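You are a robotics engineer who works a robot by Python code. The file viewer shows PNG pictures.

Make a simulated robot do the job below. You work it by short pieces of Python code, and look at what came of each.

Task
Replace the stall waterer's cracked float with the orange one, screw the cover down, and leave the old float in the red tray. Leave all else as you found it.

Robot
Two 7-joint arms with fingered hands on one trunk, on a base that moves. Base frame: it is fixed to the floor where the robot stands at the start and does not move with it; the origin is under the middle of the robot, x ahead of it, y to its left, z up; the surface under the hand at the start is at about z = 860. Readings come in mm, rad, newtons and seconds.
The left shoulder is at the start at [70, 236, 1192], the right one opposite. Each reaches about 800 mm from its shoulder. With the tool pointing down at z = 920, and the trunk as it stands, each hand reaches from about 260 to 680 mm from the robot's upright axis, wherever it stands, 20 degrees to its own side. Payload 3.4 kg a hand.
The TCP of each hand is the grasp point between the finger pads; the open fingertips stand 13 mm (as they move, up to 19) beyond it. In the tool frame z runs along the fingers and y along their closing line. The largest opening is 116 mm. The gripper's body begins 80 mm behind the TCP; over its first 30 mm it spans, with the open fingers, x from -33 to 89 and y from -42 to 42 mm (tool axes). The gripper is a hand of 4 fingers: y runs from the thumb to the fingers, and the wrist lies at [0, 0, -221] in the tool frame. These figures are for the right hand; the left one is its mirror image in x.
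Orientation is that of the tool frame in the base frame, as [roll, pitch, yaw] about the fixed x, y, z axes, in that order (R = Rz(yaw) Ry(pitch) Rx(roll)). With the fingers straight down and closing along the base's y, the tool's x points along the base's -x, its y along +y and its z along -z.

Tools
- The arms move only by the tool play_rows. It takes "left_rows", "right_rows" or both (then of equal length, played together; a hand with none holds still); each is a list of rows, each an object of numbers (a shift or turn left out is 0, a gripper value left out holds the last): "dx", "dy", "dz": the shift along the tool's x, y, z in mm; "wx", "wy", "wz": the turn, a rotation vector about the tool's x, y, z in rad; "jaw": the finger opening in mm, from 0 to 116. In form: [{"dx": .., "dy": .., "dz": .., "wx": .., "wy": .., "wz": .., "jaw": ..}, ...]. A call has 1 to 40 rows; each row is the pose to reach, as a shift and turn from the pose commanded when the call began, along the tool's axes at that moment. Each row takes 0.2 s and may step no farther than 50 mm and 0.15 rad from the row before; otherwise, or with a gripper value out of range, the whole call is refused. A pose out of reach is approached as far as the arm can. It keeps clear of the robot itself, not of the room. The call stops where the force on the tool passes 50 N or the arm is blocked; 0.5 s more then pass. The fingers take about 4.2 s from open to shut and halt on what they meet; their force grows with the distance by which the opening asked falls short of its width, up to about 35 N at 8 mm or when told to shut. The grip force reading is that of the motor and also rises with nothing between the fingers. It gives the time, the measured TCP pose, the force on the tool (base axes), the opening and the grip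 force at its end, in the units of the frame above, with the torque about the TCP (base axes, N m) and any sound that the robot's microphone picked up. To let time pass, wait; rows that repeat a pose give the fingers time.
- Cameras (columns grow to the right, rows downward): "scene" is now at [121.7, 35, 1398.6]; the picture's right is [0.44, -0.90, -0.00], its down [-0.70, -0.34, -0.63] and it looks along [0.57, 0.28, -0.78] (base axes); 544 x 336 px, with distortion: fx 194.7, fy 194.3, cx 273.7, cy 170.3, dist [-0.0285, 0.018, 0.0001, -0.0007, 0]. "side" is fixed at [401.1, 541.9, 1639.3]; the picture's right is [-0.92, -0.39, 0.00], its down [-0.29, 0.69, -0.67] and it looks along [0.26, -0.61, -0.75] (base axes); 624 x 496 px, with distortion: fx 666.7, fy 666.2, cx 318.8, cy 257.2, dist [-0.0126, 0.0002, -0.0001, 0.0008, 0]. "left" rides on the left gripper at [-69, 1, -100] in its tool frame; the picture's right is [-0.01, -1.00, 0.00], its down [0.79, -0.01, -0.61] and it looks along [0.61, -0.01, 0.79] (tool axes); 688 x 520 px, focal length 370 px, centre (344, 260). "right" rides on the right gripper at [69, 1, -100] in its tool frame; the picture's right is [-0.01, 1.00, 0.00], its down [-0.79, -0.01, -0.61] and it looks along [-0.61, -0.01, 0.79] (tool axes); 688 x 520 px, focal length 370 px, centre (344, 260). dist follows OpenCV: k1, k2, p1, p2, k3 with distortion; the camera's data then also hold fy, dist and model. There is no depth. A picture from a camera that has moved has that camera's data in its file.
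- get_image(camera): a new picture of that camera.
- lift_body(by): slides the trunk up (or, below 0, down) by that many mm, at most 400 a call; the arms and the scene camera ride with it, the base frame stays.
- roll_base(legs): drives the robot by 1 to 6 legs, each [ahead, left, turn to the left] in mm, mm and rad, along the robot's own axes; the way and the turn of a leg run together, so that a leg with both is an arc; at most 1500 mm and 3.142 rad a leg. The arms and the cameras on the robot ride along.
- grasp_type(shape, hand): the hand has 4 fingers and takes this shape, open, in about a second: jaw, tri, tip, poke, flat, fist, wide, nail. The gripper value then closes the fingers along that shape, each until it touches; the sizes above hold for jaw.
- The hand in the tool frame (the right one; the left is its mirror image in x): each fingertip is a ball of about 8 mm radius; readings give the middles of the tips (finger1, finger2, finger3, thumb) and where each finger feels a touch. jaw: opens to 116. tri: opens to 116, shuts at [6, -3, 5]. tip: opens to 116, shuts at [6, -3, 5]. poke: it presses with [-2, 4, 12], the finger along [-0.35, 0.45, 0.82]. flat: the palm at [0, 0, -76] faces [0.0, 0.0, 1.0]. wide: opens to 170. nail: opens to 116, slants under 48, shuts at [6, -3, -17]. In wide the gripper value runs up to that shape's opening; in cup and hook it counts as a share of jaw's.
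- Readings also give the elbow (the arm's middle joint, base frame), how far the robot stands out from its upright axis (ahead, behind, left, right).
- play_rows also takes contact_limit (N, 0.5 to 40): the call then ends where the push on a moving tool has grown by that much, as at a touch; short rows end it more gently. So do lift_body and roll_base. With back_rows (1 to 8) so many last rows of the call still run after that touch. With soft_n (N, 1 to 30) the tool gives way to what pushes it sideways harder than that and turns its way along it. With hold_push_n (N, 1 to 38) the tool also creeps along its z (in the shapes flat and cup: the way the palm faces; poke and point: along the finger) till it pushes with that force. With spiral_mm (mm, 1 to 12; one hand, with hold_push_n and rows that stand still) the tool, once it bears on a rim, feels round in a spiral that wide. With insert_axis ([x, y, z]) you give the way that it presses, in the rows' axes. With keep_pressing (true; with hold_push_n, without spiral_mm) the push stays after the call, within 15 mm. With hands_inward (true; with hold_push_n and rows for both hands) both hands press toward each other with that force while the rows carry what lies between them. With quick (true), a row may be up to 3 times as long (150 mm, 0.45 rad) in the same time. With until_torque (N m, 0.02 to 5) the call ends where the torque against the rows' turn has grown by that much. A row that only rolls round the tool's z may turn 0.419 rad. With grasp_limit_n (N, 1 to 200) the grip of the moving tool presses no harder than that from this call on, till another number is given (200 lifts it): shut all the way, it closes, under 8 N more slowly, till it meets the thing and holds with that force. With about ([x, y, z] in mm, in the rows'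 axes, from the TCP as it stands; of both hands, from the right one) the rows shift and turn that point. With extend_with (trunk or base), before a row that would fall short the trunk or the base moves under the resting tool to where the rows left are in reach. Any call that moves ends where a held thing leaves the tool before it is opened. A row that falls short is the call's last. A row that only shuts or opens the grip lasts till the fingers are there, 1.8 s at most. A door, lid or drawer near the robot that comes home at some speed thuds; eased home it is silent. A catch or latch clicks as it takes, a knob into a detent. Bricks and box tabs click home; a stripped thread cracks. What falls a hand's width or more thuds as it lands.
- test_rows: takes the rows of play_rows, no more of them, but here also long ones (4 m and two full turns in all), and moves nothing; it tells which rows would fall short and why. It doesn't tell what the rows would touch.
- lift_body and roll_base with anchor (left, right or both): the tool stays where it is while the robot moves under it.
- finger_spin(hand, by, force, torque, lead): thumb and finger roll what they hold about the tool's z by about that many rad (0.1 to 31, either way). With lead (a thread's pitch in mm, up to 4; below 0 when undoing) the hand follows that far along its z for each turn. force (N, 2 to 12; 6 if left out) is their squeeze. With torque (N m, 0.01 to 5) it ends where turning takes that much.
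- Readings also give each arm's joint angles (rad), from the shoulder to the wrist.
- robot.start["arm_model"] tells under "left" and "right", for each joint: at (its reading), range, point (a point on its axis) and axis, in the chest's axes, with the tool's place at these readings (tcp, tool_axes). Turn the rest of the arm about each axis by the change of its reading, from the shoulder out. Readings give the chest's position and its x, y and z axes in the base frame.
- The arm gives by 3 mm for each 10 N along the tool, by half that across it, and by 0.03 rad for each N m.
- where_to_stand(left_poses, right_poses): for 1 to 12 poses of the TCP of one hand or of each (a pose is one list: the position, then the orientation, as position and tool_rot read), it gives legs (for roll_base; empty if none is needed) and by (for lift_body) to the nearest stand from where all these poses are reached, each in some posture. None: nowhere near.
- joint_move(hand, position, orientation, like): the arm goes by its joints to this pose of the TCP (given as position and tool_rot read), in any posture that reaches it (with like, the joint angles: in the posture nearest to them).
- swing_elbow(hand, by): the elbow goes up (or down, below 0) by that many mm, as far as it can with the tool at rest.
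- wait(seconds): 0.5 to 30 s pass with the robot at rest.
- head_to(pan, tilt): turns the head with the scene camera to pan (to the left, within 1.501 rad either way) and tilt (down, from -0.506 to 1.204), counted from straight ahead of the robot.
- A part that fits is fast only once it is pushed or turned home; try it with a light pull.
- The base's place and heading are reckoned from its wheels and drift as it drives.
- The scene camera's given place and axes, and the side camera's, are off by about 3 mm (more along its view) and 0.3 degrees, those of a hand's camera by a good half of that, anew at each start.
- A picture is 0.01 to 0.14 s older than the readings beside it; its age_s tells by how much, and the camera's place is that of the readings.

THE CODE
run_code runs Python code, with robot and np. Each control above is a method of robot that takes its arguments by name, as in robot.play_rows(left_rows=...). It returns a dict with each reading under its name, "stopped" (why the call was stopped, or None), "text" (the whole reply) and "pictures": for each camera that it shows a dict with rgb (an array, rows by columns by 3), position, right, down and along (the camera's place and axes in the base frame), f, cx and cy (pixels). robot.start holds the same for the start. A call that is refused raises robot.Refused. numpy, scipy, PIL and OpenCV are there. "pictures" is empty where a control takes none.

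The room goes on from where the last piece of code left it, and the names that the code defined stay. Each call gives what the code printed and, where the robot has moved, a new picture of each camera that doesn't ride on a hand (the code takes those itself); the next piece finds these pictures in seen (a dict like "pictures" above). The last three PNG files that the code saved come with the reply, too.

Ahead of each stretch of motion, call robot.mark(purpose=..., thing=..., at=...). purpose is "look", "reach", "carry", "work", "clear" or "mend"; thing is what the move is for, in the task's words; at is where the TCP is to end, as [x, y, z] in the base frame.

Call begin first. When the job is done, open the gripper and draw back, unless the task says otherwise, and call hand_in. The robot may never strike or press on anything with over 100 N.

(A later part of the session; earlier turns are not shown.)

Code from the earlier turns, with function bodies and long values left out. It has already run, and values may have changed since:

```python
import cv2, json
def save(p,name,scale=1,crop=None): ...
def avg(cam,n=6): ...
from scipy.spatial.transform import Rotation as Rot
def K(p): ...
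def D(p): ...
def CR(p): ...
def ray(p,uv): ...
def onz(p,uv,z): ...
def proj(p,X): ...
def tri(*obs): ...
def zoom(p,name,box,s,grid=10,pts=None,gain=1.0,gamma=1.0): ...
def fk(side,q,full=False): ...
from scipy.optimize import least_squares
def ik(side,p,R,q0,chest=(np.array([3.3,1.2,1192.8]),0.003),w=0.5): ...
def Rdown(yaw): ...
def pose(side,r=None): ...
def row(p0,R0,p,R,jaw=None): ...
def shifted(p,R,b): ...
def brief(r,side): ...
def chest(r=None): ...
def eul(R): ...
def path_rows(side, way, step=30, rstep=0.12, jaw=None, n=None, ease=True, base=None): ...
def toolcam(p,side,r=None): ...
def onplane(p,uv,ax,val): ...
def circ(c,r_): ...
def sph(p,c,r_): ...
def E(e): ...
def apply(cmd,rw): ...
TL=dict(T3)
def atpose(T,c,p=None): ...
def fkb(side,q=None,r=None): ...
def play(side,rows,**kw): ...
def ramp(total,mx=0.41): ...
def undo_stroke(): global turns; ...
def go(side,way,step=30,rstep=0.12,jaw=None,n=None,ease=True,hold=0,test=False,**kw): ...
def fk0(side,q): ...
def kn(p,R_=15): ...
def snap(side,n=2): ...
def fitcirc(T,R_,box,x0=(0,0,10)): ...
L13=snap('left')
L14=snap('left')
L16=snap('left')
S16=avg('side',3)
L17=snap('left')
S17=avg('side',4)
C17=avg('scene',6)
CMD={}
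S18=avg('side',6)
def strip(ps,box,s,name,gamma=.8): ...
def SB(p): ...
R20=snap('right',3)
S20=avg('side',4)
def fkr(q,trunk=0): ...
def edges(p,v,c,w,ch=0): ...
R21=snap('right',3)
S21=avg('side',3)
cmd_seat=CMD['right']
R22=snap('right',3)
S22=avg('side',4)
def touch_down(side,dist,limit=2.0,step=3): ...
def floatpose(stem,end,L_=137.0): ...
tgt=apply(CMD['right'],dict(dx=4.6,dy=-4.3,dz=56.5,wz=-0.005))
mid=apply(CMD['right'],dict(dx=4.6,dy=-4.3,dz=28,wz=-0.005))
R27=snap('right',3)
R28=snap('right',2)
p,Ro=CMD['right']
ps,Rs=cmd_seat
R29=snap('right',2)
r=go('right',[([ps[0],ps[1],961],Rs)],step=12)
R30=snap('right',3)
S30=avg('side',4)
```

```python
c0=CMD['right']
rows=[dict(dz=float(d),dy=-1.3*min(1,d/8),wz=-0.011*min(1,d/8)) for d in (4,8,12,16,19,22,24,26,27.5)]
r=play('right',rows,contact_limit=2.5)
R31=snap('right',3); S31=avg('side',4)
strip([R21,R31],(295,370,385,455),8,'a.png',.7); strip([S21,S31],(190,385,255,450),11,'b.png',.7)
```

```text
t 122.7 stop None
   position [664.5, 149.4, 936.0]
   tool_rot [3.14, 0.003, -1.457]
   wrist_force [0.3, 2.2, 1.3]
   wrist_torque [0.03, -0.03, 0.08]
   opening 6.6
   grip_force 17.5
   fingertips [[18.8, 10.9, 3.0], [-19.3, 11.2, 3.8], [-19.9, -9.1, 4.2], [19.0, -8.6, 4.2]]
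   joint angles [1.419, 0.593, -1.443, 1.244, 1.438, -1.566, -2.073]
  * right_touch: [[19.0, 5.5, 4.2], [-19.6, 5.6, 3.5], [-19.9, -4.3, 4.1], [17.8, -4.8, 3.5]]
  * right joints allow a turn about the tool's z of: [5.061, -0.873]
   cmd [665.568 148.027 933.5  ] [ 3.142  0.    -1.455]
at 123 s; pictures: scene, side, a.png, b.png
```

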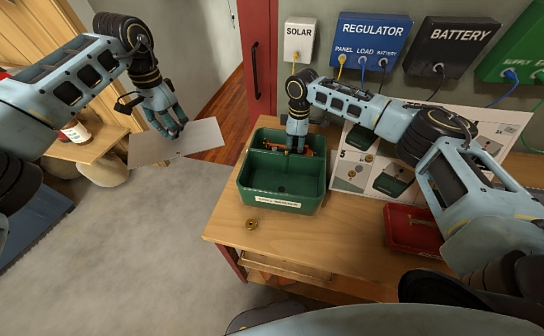

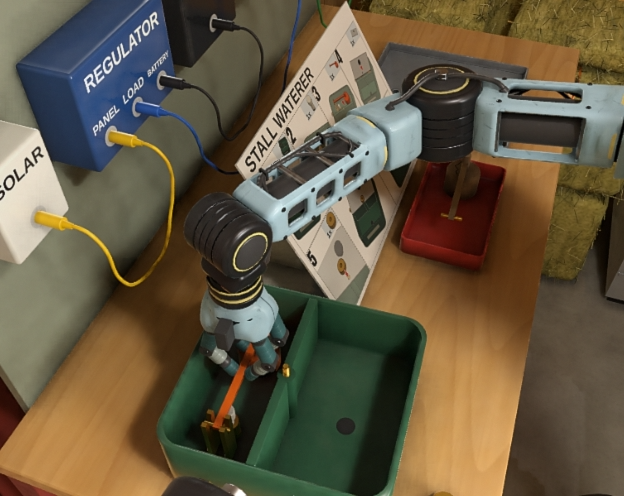

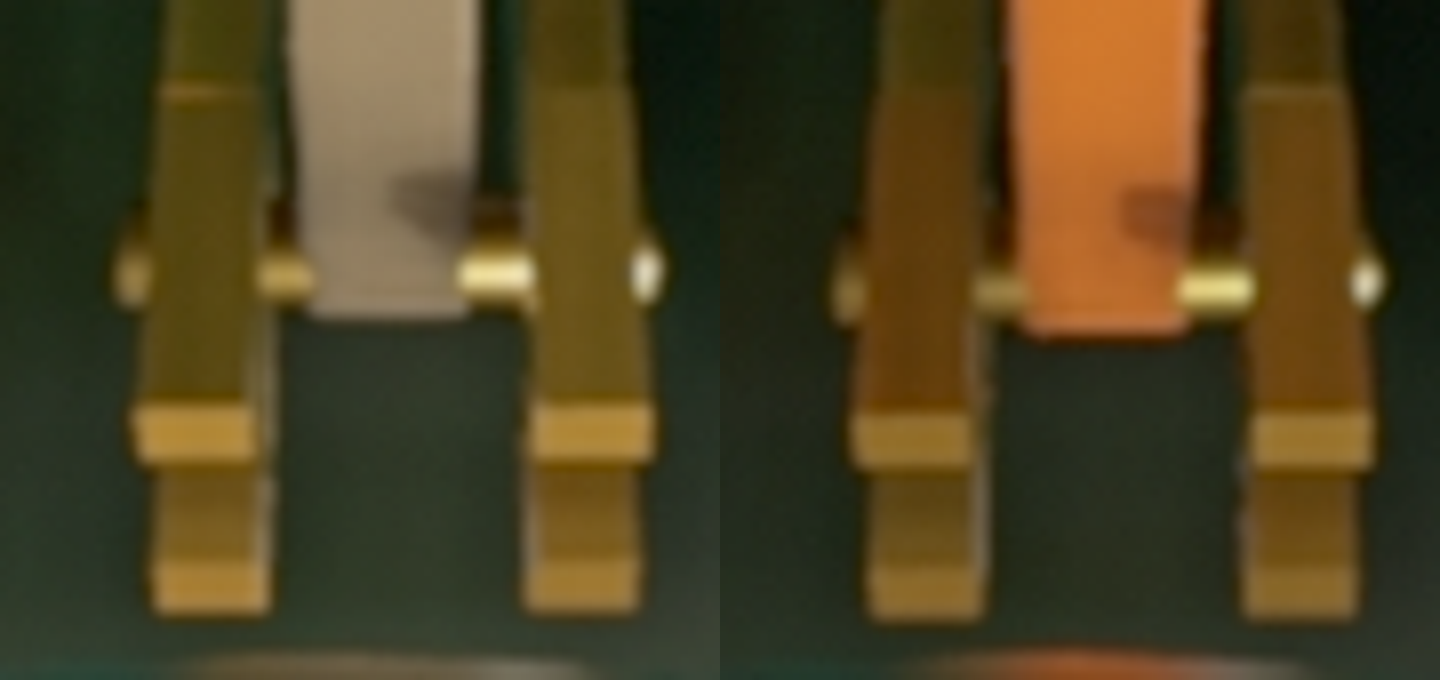

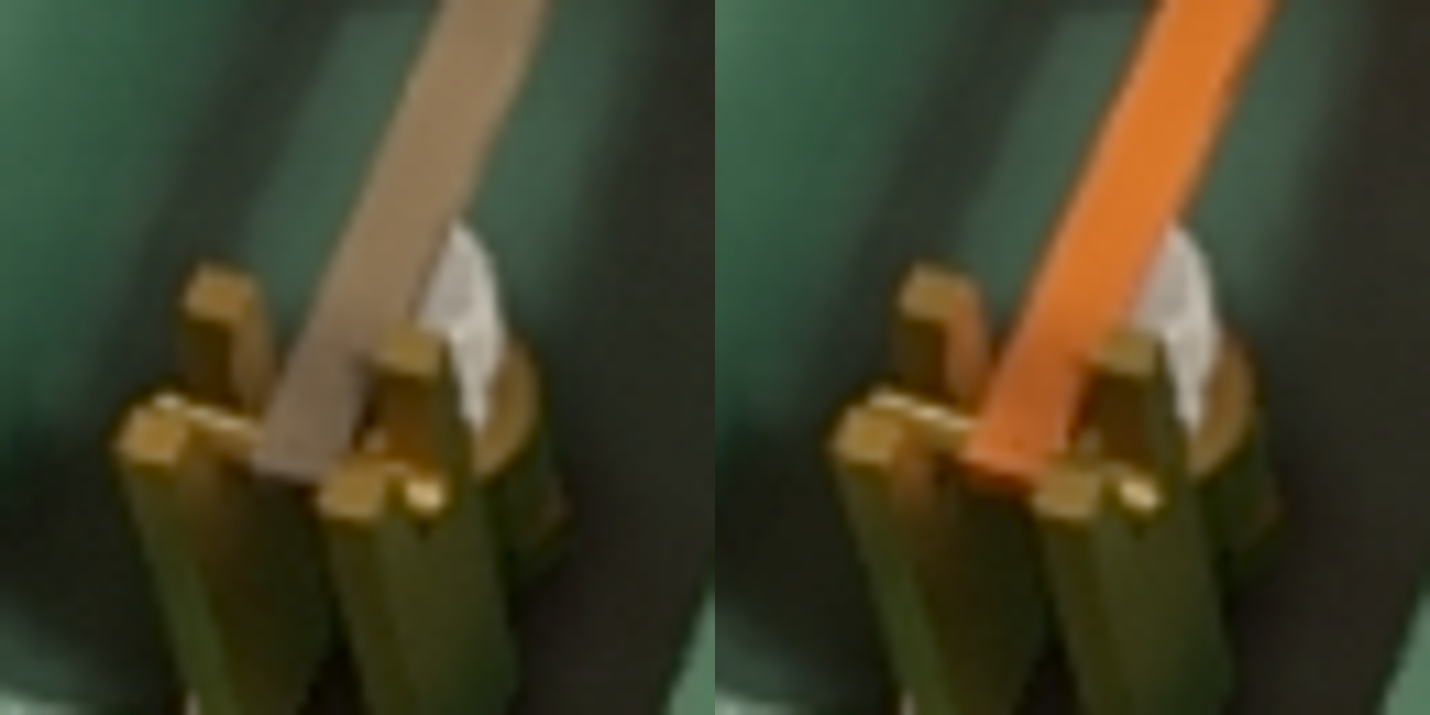

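```python
robot.mark(purpose='clear',thing='orange float',at=[450,120,1080])
r=play('right',[dict(jaw=23)])
R32=snap('right',3); S32=avg('side',4)
strip([R20,R32],(295,370,385,455),8,'a.png',.7); strip([S20,S32],(190,385,255,450),11,'b.png',.7); strip([R20,R32],(220,0,470,460),3,'c.png',.7)
```

```text
t 123.7 stop None
   position [664.3, 148.0, 935.0]
   tool_rot [3.14, 0.0, -1.458]
   wrist_force [0.3, -0.9, 0.4]
   wrist_torque [0.06, 0.01, 0.0]
   opening 24.4
   grip_force 0.0
   fingertips [[18.1, 20.6, 3.4], [-19.4, 20.2, 4.7], [-18.9, -18.7, 4.3], [19.2, -19.3, 3.8]]
   joint angles [1.417, 0.592, -1.443, 1.241, 1.436, -1.566, -2.075]
  * right_mean force: [0.15, 0.9, 0.73]
  * right joints allow a turn about the tool's z of: [5.061, -0.873]
   cmd [665.568 148.027 933.5  ] [ 3.142  0.    -1.455]
at 124 s; pictures: scene, side, a.png, b.png, c.png
```

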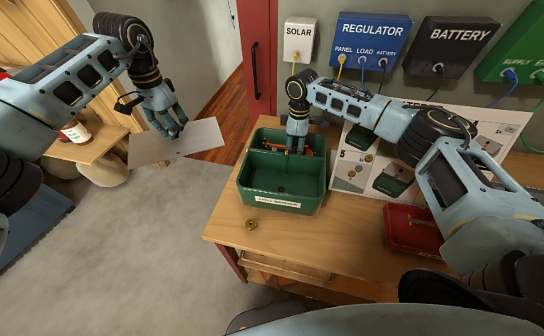

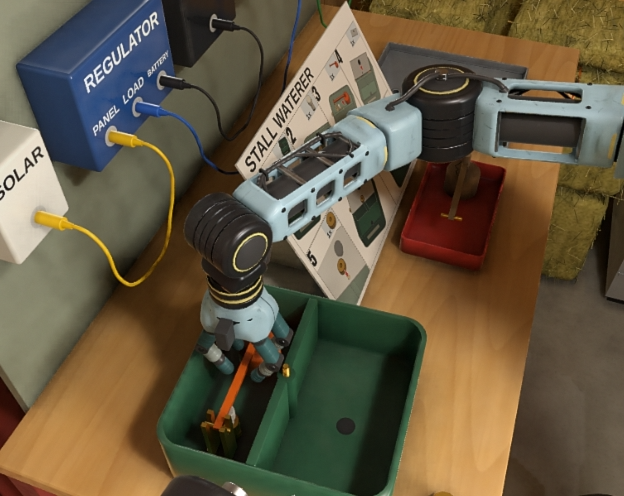

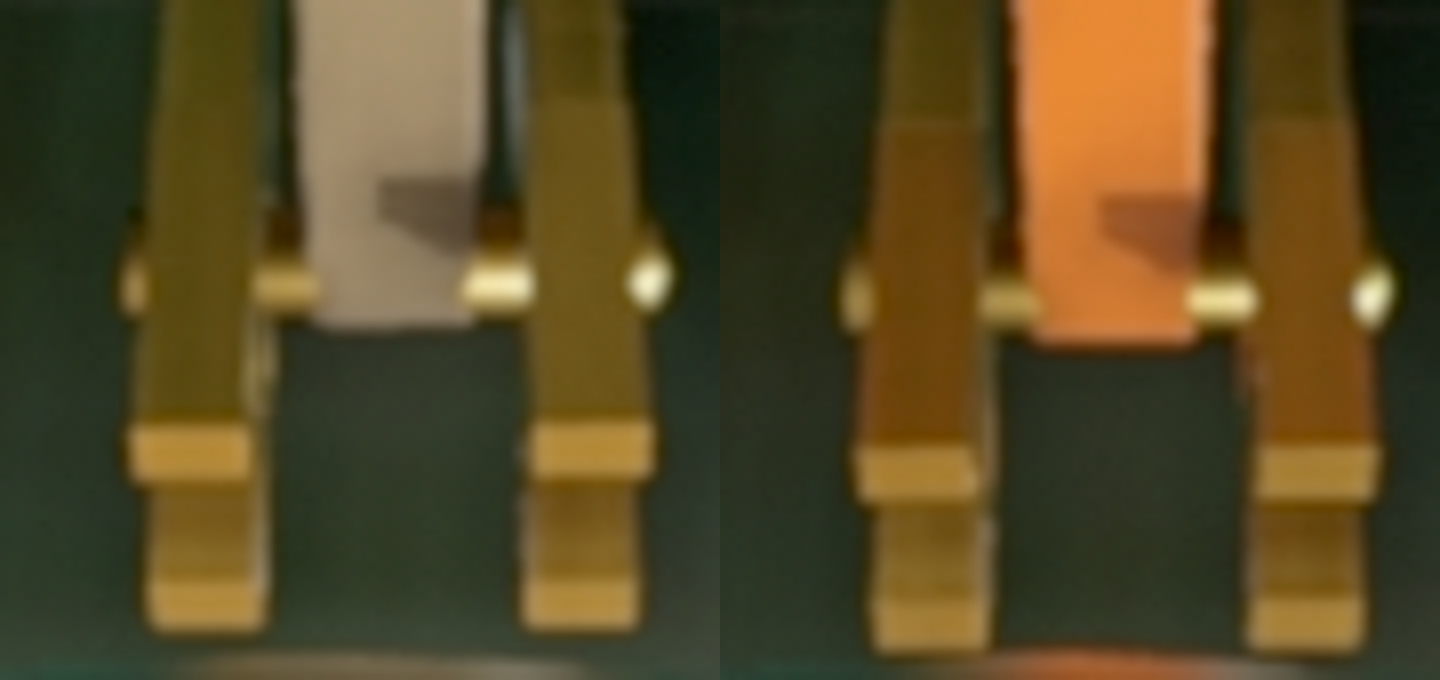

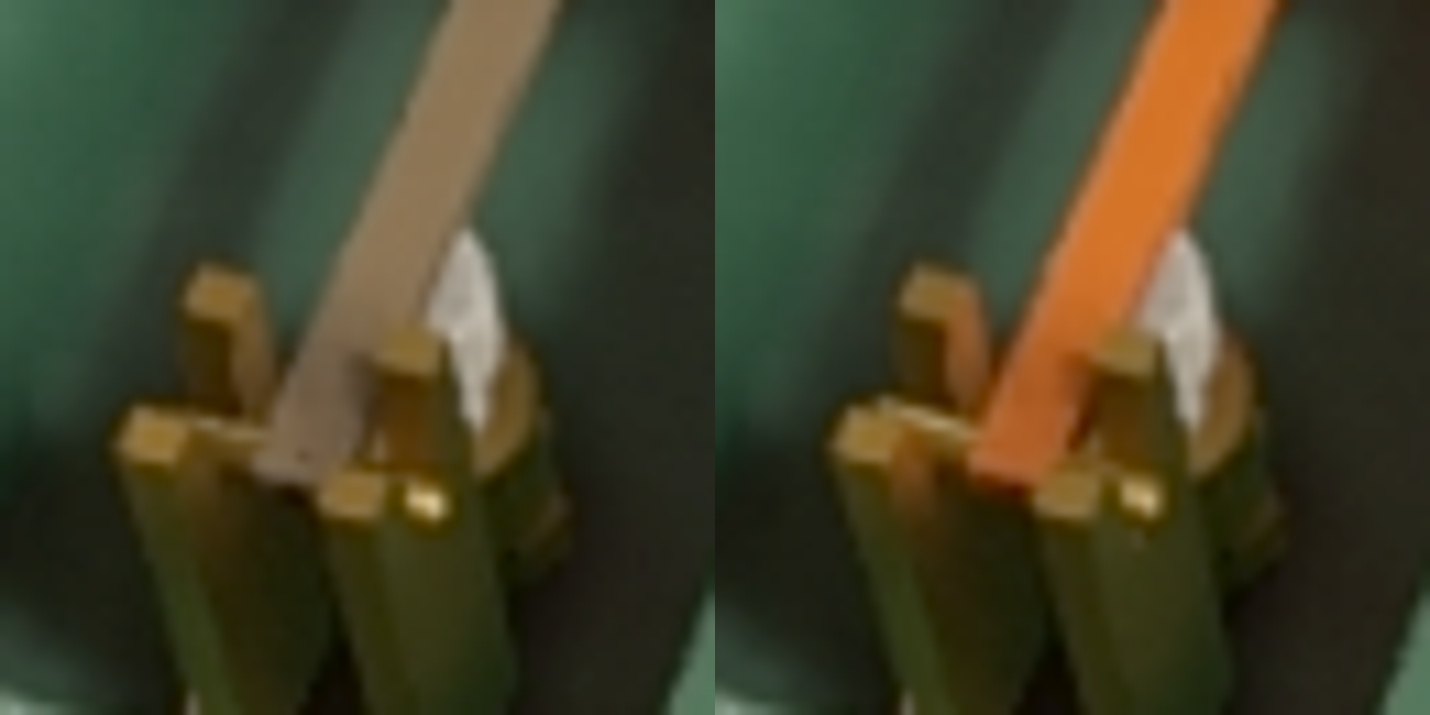

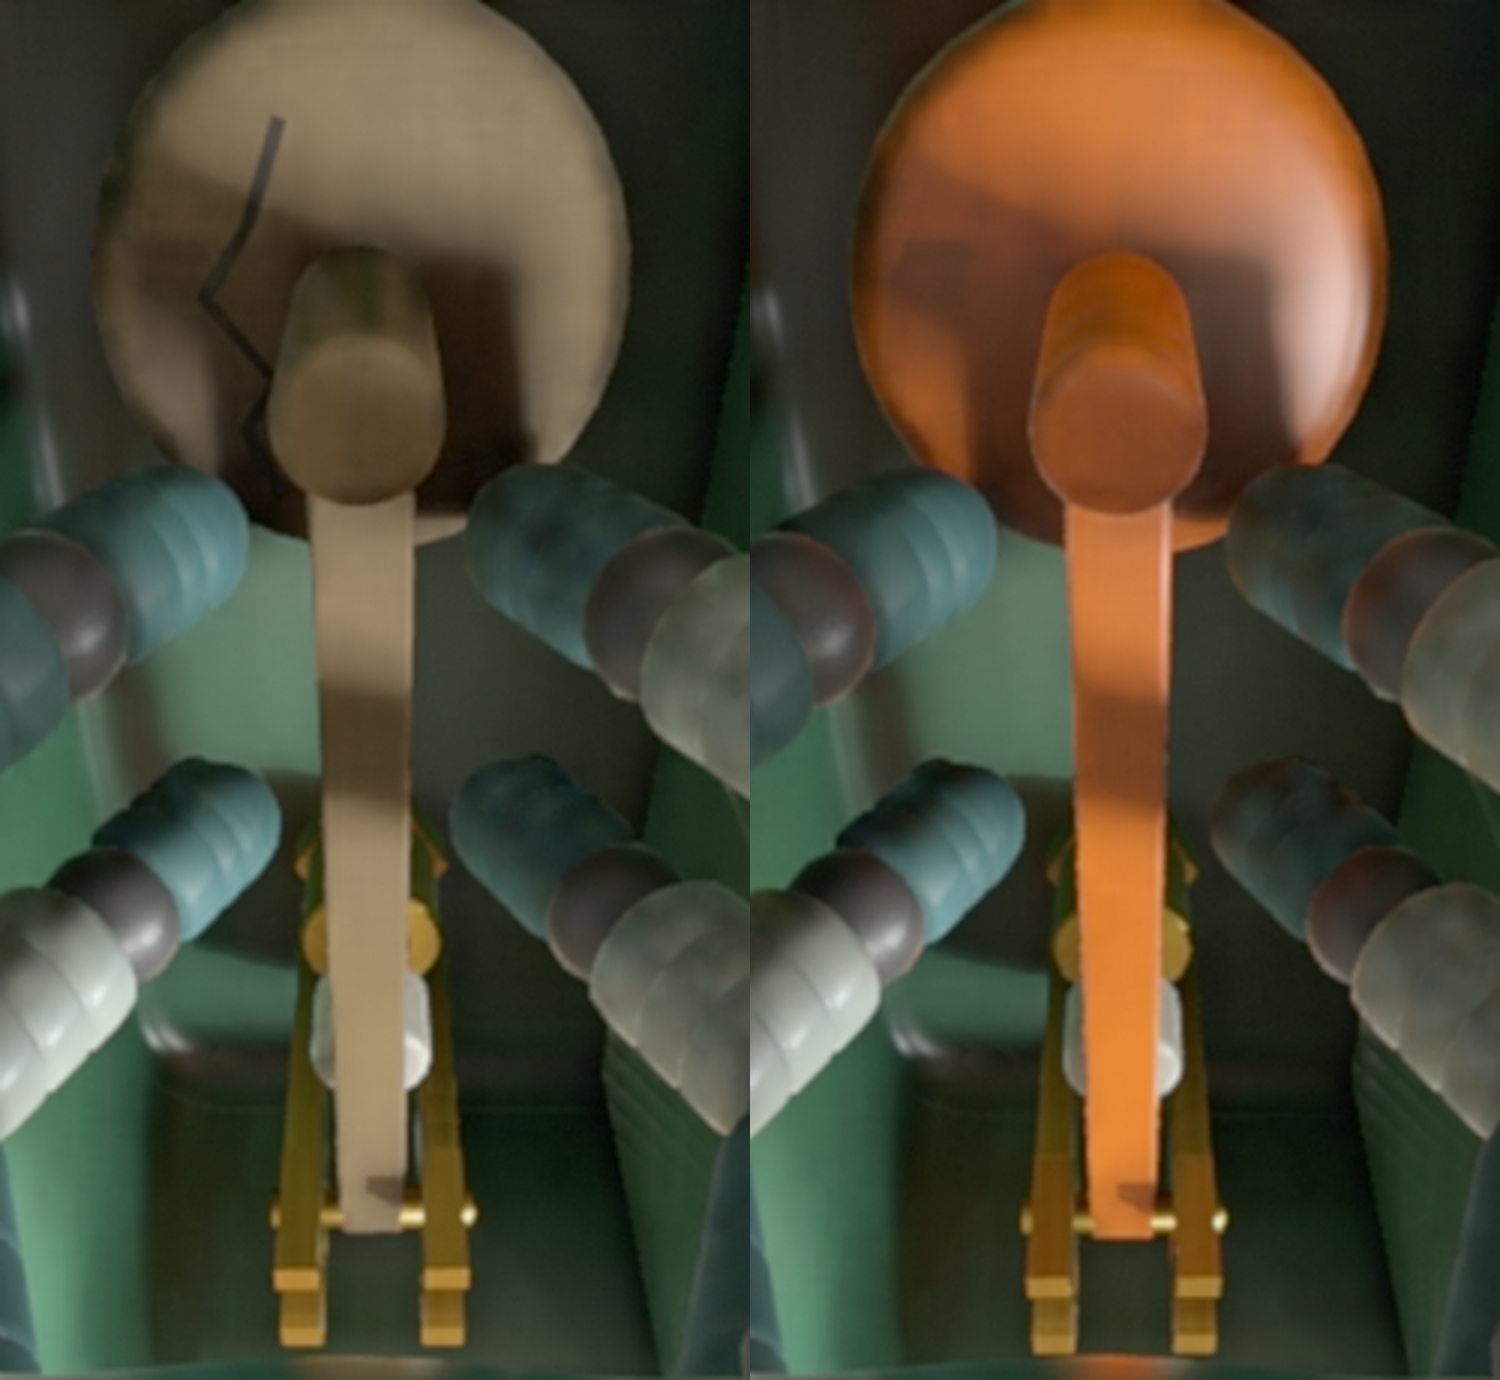

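```python
p,Rs=CMD['right']
rows=path_rows('right',[([p[0],p[1],1020],Rs),([640,145,1065],Rs),([450,120,1080],Rdown(1.6))],step=28,base=CMD['right'])
for x in rows: x['jaw']=116 if x['dz']<-75 else 23
print(robot.test_rows(right_rows=rows)['text'])
r=play('right',rows)
S33=avg('side',4); strip([S18,S33],(185,310,295,465),6,'a.png',.7)
robot.mark(purpose='carry',thing='cover',at=[666,177,985])
r=robot.roll_base(legs=[[0,0,-0.548]]); brief(r,'left'); print(r['robot x, y, heading'],r['chest position'],r['right_position'],r['trunk travel left (down, up)'])
CMD={}
L34=snap('left',3); S34=avg('side',4); C34=avg('scene',6); R34=snap('right',3)
strip([L17,L34],(0,0,688,520),1,'b.png',.7); save(R34,'r.png',1.5)
```

```text
every row is in reach
right fingertips at the last pose, as now bent (base frame): [[429.0, 101.0, 1076.0], [428.0, 139.0, 1076.0], [467.0, 141.0, 1077.0], [468.0, 103.0, 1077.0]]
t 127.2 stop None
   position [447.3, 120.0, 1080.0]
   tool_rot [-3.136, -0.001, -1.541]
   wrist_force [0.1, 0.1, -0.5]
   wrist_torque [-0.02, -0.03, -0.01]
   opening 115.2
   grip_force 0.0
   fingertips [[19.0, 65.5, 4.6], [-18.7, 65.4, 4.6], [-19.7, -65.9, 4.3], [18.8, -66.5, 4.8]]
   joint angles [1.714, 0.754, -1.356, 2.094, 1.813, -1.787, -1.253]
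  * right joints allow a turn about the tool's z of: [4.363, -1.745]
   cmd [ 450.  120. 1080.] [ 3.142  0.    -1.542]
t 129.3 stop None
   position [666.8, 174.1, 1060.0]
   tool_rot [-3.139, -0.002, -0.744]
   wrist_force [0.7, 0.1, -3.7]
   wrist_torque [0.0, -0.05, -0.02]
   opening 8.0
   grip_force 13.1
   fingertips [[-19.2, 10.3, 4.0], [19.8, 7.0, 3.7], [18.6, -6.7, 3.8], [-18.5, -9.6, 3.1]]
   joint angles [1.653, 0.318, -1.395, 0.935, -1.634, 1.775, 1.449]
  * left_touch: [[-14.3, 8.4, 4.5], [13.8, 5.0, 3.2], [14.1, -5.4, 3.7], [-15.2, -7.3, 3.8]]
[65.6, 28.1, -0.007] [69.1, 31.6, 1195.3] [439.3, -90.0, 1080.7] [-702.0, 238.0]
at 129 s; pictures: scene, side, a.png, b.png, r.png
```

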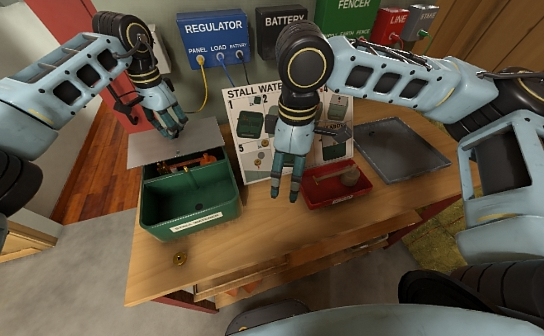

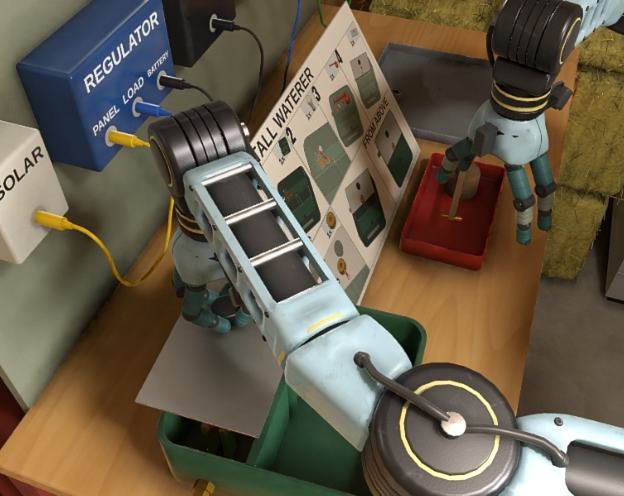

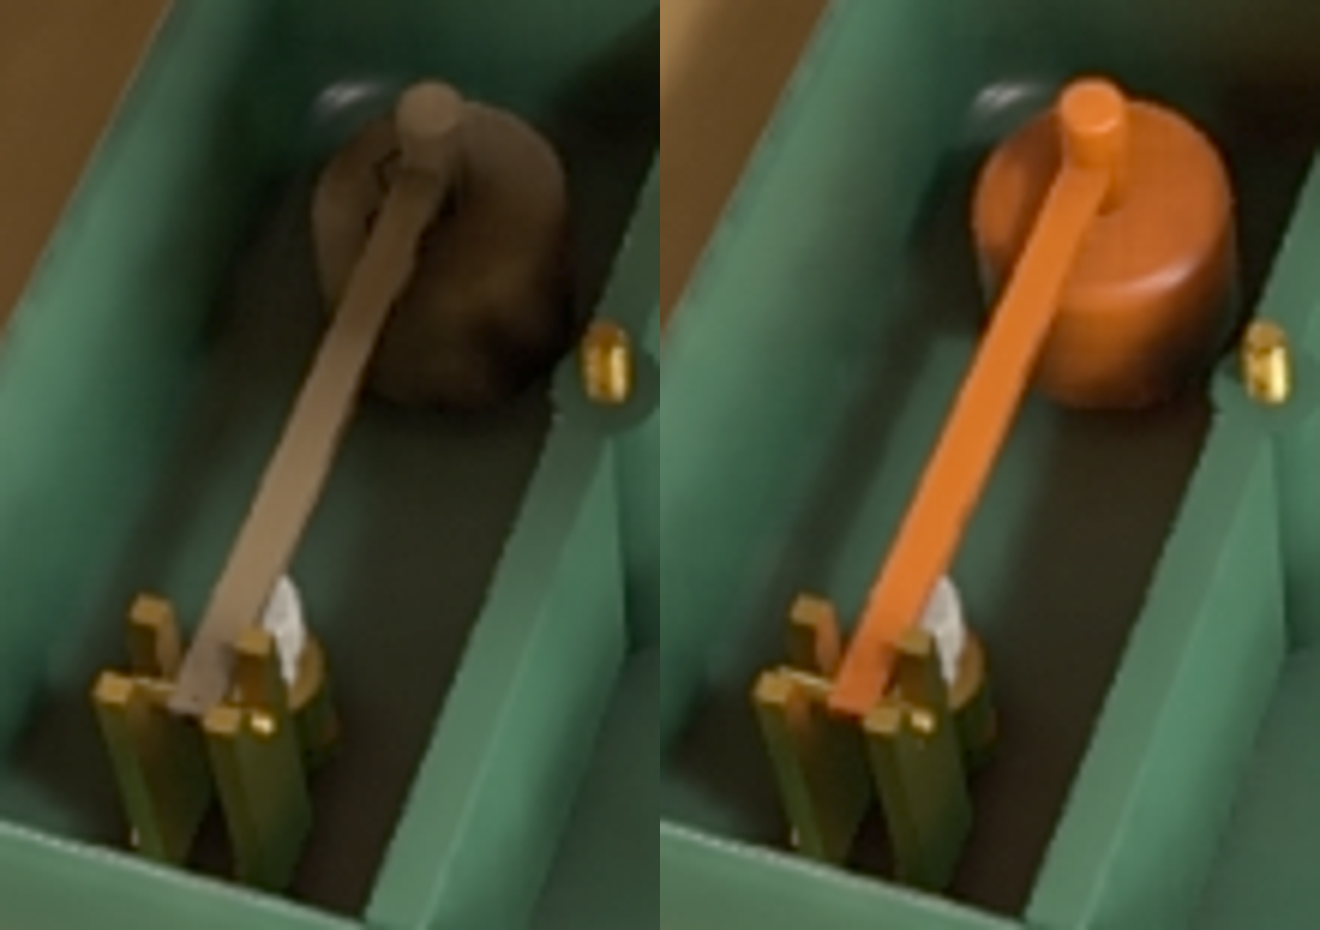

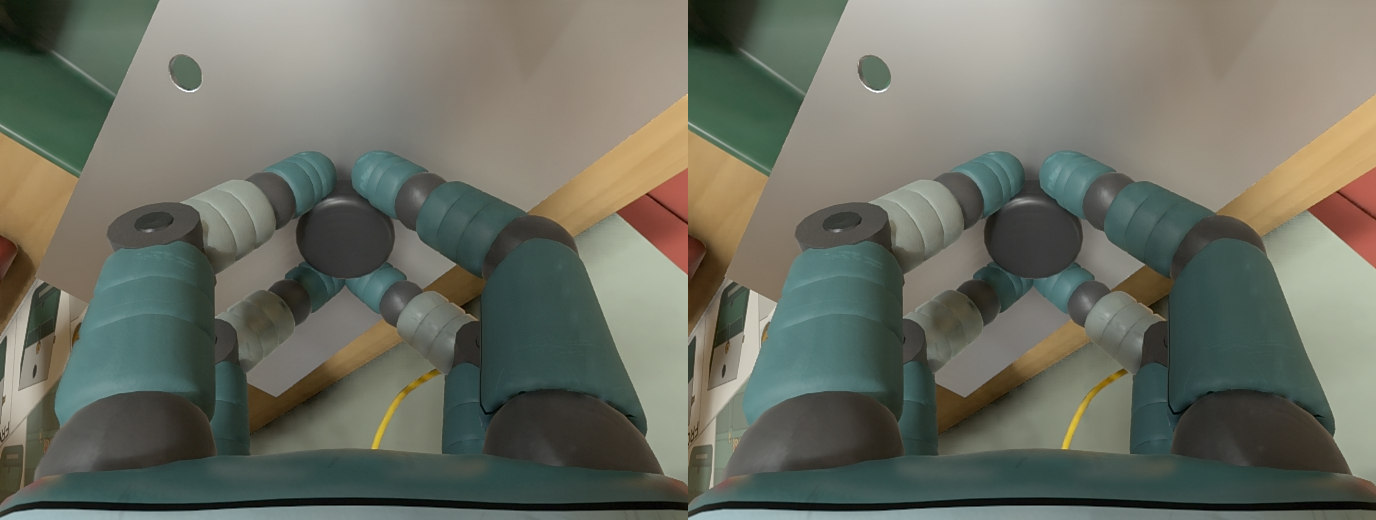

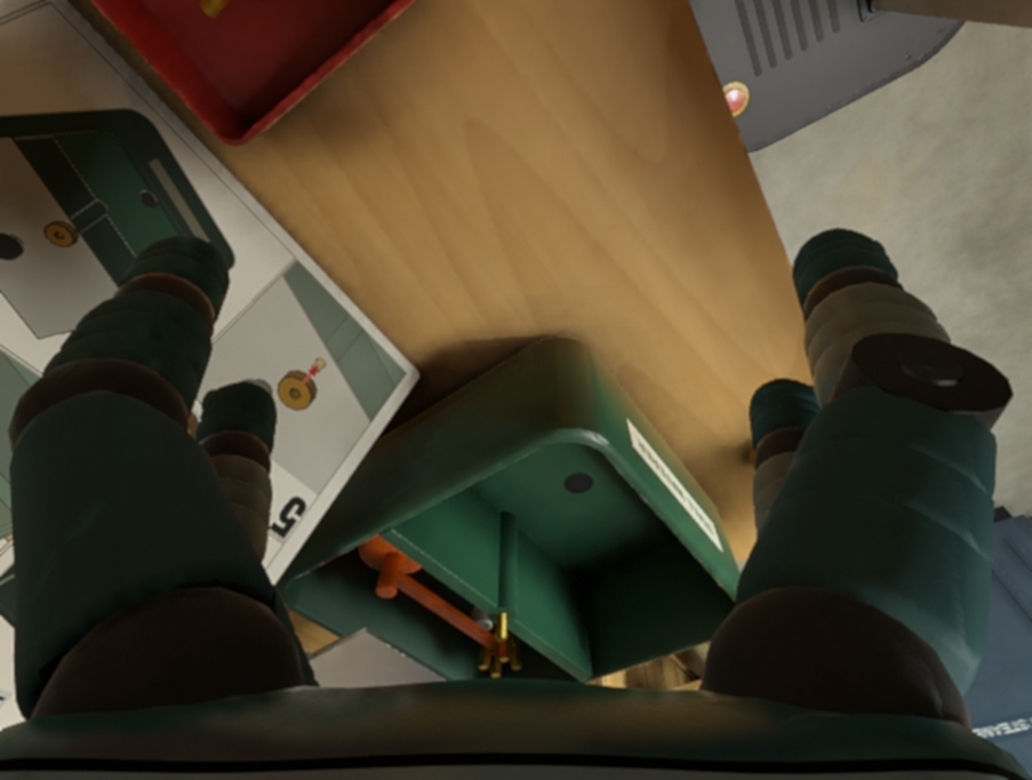

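```python
from scipy.ndimage import map_coordinates, gaussian_filter
def edgepts(p,a,b,n=12,w=6):
    g=gaussian_filter(p['rgb'].astype(float),(0.7,0.7,0)); a=np.array(a,float);b=np.array(b,float); d=(b-a)/np.linalg.norm(b-a); nn=np.array([-d[1],d[0]]); out=[]
    s=np.arange(-w,w+.01,.25)
    for t in np.linspace(0,1,n):
        c=a+(b-a)*t; pr=np.zeros((len(s),3))
        for o in(-1,0,1):
            xy=c+o*d+np.outer(s,nn)
            pr+=np.array([map_coordinates(g[:,:,k],[xy[:,1],xy[:,0]],order=1,mode='nearest') for k in range(3)]).T
        gr=np.linalg.norm(np.gradient(pr,axis=0),axis=1); i=gr.argmax(); sl=slice(max(0,i-5),i+6); ww=gr[sl]**2
        out.append(c+nn*(s[sl]*ww).sum()/ww.sum())
    return np.array(out)
for nm,Lx in (('a',L13),('b',L14),('c',L34)):
    zoom(Lx,nm+'.png',(135,40,215,110),8,10,gamma=.7)
print(L13['q'],L14['q'],L16['q'],L17['q'],L34['q'])
```

```text
[1.532, 0.351, -1.428, 0.995, -1.676, 1.656, 1.468] [1.534, 0.347, -1.428, 0.991, -1.677, 1.656, 1.466] [1.573, 0.347, -1.414, 0.991, -1.663, 1.696, 1.466] [1.66, 0.316, -1.388, 0.93, -1.634, 1.785, 1.445] [1.653, 0.318, -1.395, 0.935, -1.634, 1.775, 1.449]
at 129 s; pictures: a.png, b.png, c.png
```

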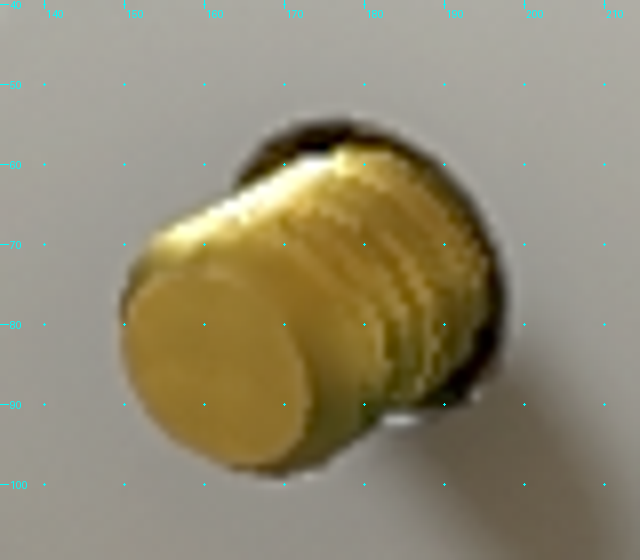

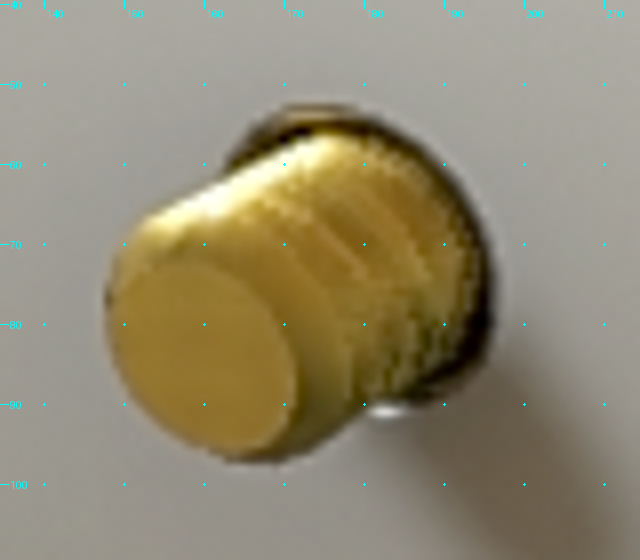

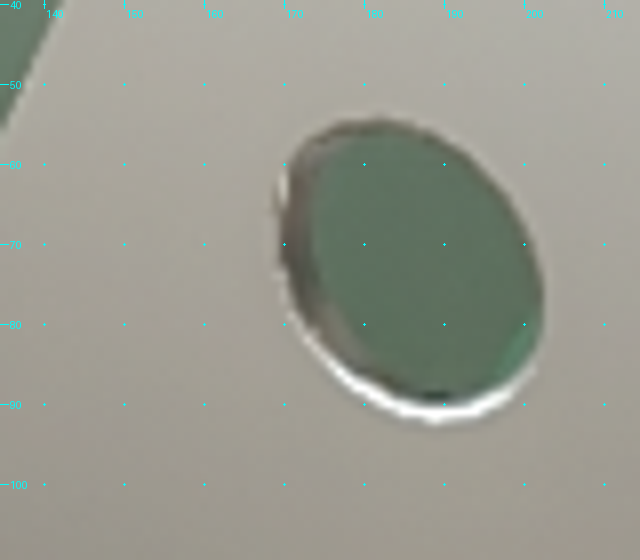

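```python
def cover_edges(p,sh=0):
    return {'front':edgepts(p,(146+sh,10),(28+sh*1.6,268),16,9),'right':edgepts(p,(45,292-sh*1.2),(70,306-sh*1.2),6,9),'right2':edgepts(p,(251,384),(268,393),5,6),
            'back':np.vstack([edgepts(p,(282,390+sh*.2),(375,320+sh*.3),8,7),edgepts(p,(545,194+sh*.7),(680,92+sh*.9),10,8)])}
E14=cover_edges(L14,0);E34=cover_edges(L34,8.5)
zoom(L14,'a.png',(0,0,688,420),2,0,pts=np.vstack(list(E14.values())));zoom(L34,'b.png',(0,0,688,420),2,0,pts=np.vstack(list(E34.values())))
ZC=24.0
def lines(Ed):
    o={}
    for k,v in Ed.items():
        if k=='right2':continue
        if k=='right': v=np.vstack([v,Ed['right2']])
        X=np.array([onplane(TL,u,2,ZC) for u in v]); c=X.mean(0); d=np.linalg.svd(X-c)[2][0]; o[k]=(c,d); print(k,c,d,np.abs(np.cross(X-c,d)).max())
    o['right2']=o['right'];return o
LN=lines(E14)
hole0=onplane(TL,(179.3,71.6),2,ZC); print('hole',hole0,np.linalg.norm(hole0[:2]))
strip([L14,L34],(285,170,405,290),6,'c.png',.6)
```

```text
front [-19.668  92.218  24.   ] [0.754 0.656 0.   ] 0.07414488866717761
right [84.744 95.423 24.   ] [ 0.64  -0.768  0.   ] 6.755698821584154
back [ 27.78  -45.785  24.   ] [-0.755 -0.656 -0.   ] 0.10728659828829734
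hole [-44.397  51.718  24.   ] 68.16061749662416
at 129 s; pictures: a.png, b.png, c.png
```

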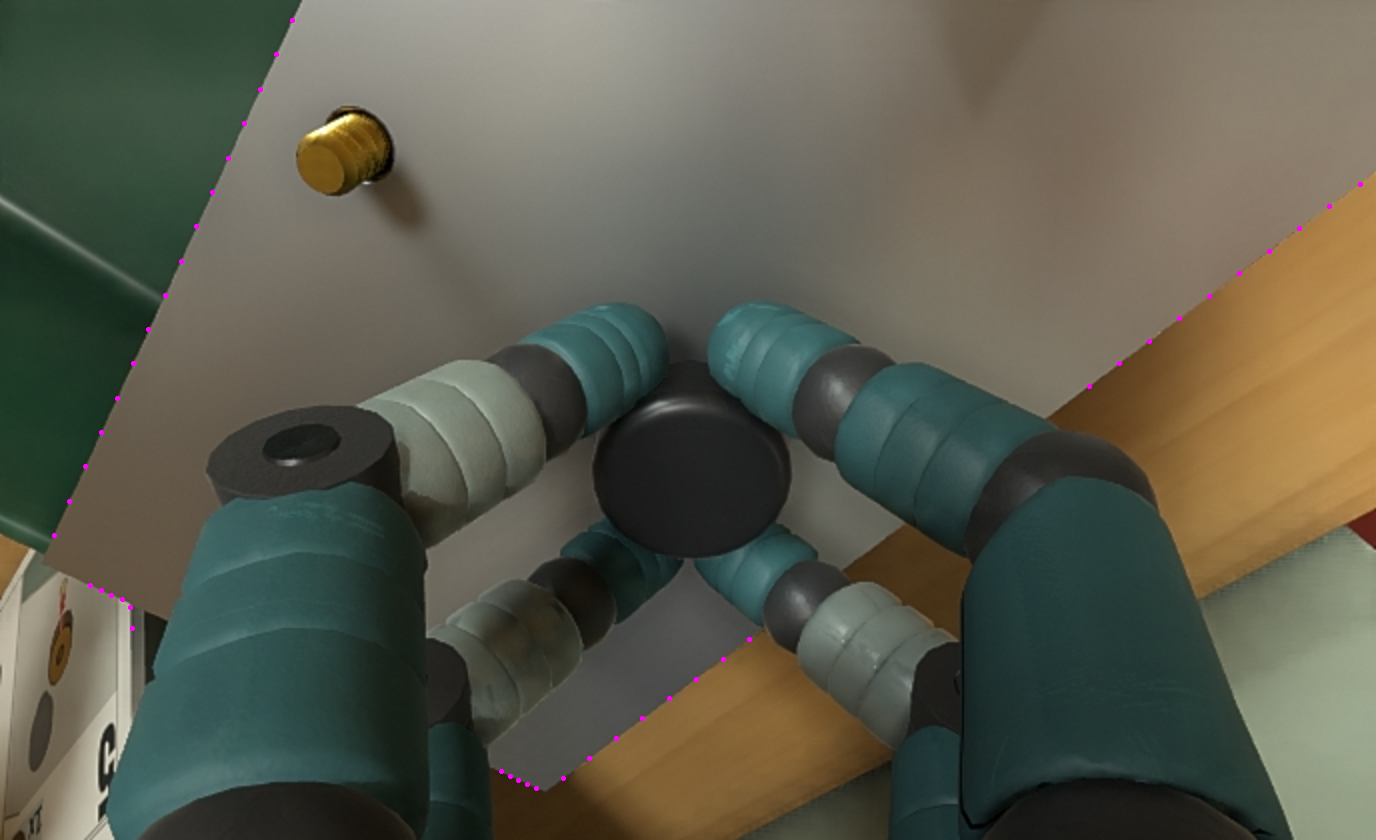

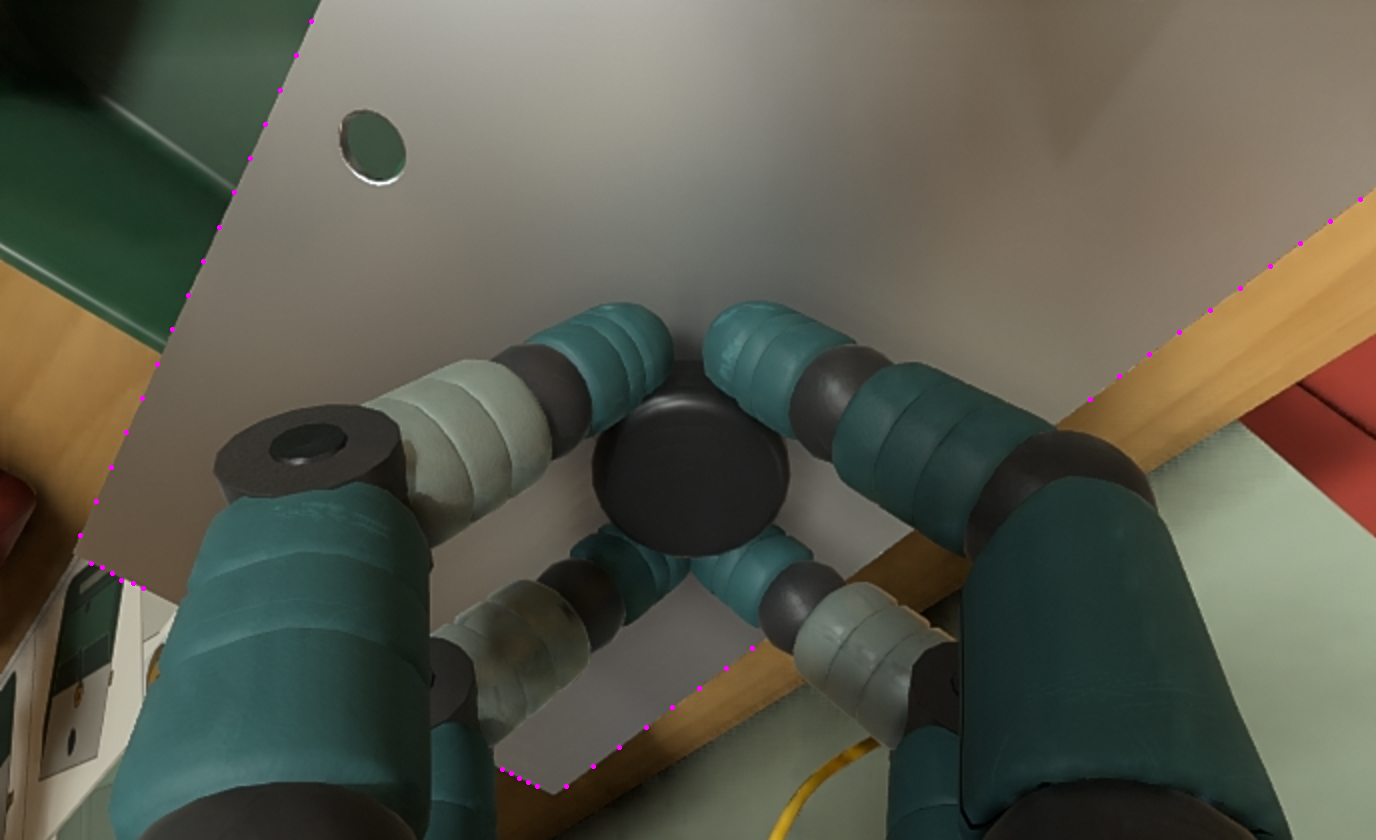

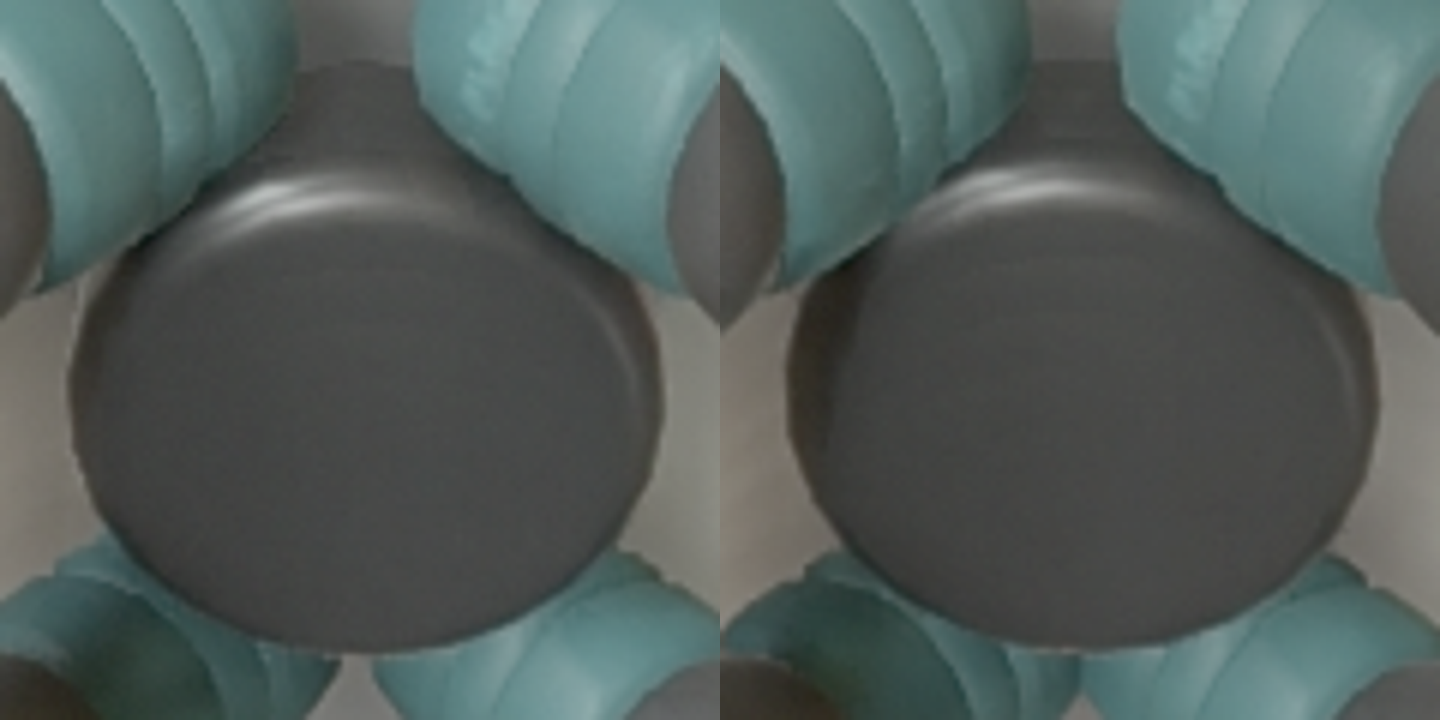

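```python
E14['right']=E14['right'][:4]; LN=lines(E14)
kn0=onplane(TL,(345.8,239.5),2,-3.5)
def fit_cover(Ed,hole,knob):
    def f(x):
        R_=Rot.from_rotvec(x[:3]).as_matrix(); out=[]
        for k,v in Ed.items():
            c,d=LN[k]; u=proj(TL,np.array([c-20*d,c+20*d])@R_.T+x[3:]); e=(u[1]-u[0])/np.linalg.norm(u[1]-u[0])
            out+=list((v-u[0])@np.array([-e[1],e[0]]))
        out+=list(3*(proj(TL,R_@hole0+x[3:])[0]-hole))+list(3*(proj(TL,R_@kn0+x[3:])[0]-knob))
        return out
    s=least_squares(f,np.zeros(6),loss='soft_l1'); return s.x,np.abs(s.fun).max()
xc,e=fit_cover(E34,(185.7,73.1),(345.2,238.6)); print(xc,e)
Rin=Rot.from_rotvec(xc[:3]).as_matrix(); print('hole now',Rin@hole0+xc[3:],'was',hole0)
# hand offset vs L17 from the background
def shift(p,q,box):
    a=cv2.cvtColor(p['rgb'],cv2.COLOR_RGB2GRAY).astype(np.float32);b=cv2.cvtColor(q['rgb'],cv2.COLOR_RGB2GRAY).astype(np.float32)
    m=10;x0,y0,x1,y1=box; X0,Y0=max(0,x0-m),max(0,y0-m)
    res=cv2.matchTemplate(cv2.resize(b[Y0:y1+m,X0:x1+m],None,fx=8,fy=8,interpolation=cv2.INTER_CUBIC),cv2.resize(a[y0:y1,x0:x1],None,fx=8,fy=8,interpolation=cv2.INTER_CUBIC),cv2.TM_CCOEFF_NORMED)
    _,mx,_,l=cv2.minMaxLoc(res); return l[0]/8+X0-x0,l[1]/8+Y0-y0,round(mx,3)
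print('side: cover corner',shift(S17,S34,(130,390,150,408)),'knob',shift(S17,S34,(190,300,240,335)))
print('scene: bowl',shift(C17,C34,(140,190,240,240)),'nut',shift(C17,C34,(168,247,192,268)),'card',shift(C17,C34,(230,95,265,170)))
print('hand: card',shift(L17,L34,(18,330,55,395)),'tray',shift(L17,L34,(3,225,30,262)))
```

```text
front [-19.668  92.218  24.   ] [0.754 0.656 0.   ] 0.07414488866717761
right [90.662 87.191 24.   ] [ 0.65 -0.76  0.  ] 0.0658463598335075
back [ 27.78  -45.785  24.   ] [-0.755 -0.656 -0.   ] 0.10728659828829734
[ 0.046  0.02  -0.014 -0.16   0.039  0.217] 0.7416310099877585
hole now [-43.336  51.197  27.431] was [-44.397  51.718  24.   ]
side: cover corner (0.125, -2.25, 0.993) knob (0.125, -1.75, 0.978)
scene: bowl (0.375, 1.125, 0.987) nut (0.625, 0.875, 0.897) card (-0.5, 1.25, 0.521)
hand: card (-10.0, -10.0, 0.403) tray (1.75, -2.25, 0.965)
at 129 s; pictures: none, as the robot has not moved
```

```python
for z in (8,10,11,12): print(z,onplane(TL,(160,84.3),2,z))
m=pose('left'); CMD['left']=m
Ti=lambda c:(c[0]-c[1]@Rin.T@xc[3:],c[1]@Rin.T)
Rz=lambda a:Rot.from_euler('z',a).as_matrix()
tgt=Ti((m[0]+[-0.8,2.2,-51],Rz(0.004)@m[1])); mid=Ti((m[0]+[-0.8,2.2,-30],Rz(0.004)@m[1]))
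r=go('left',[mid,tgt],n=9)
L35=snap('left',3); S35=avg('side',3)
zoom(L16,'a.png',(150,40,220,110),10,10,gamma=.6); zoom(L35,'b.png',(150,40,220,110),10,10,gamma=.6); save(L35,'l.png',1.5)
print('side: cover corner',shift(S16,S35,(138,418,158,434)))
```

```text
8 [-44.187  51.347   8.   ]
10 [-43.755  52.267  10.   ]
11 [-43.539  52.728  11.   ]
12 [-43.324  53.188  12.   ]
t 131.9 stop None
   position [666.3, 177.1, 1009.0]
   tool_rot [3.101, 0.015, -0.753]
   wrist_force [-0.2, 0.5, -4.3]
   wrist_torque [-0.02, -0.07, 0.01]
   opening 8.0
   grip_force 13.8
   fingertips [[-19.2, 10.3, 4.0], [19.8, 7.0, 3.7], [18.6, -6.7, 3.8], [-18.5, -9.6, 3.1]]
   joint angles [1.567, 0.319, -1.412, 0.911, -1.635, 1.714, 1.41]
  * left_touch: [[-14.7, 7.7, 4.9], [13.3, 4.7, 2.5], [13.7, -5.3, 3.2], [-15.7, -6.6, 4.5]]
  * left joints allow a turn about the tool's z of: [4.363, -1.571]
   cmd [ 666.152  176.224 1009.212] [ 3.098  0.017 -0.754]
side: cover corner (0.5, -0.5, 0.993)
at 132 s; pictures: scene, side, a.png, b.png, l.png
```

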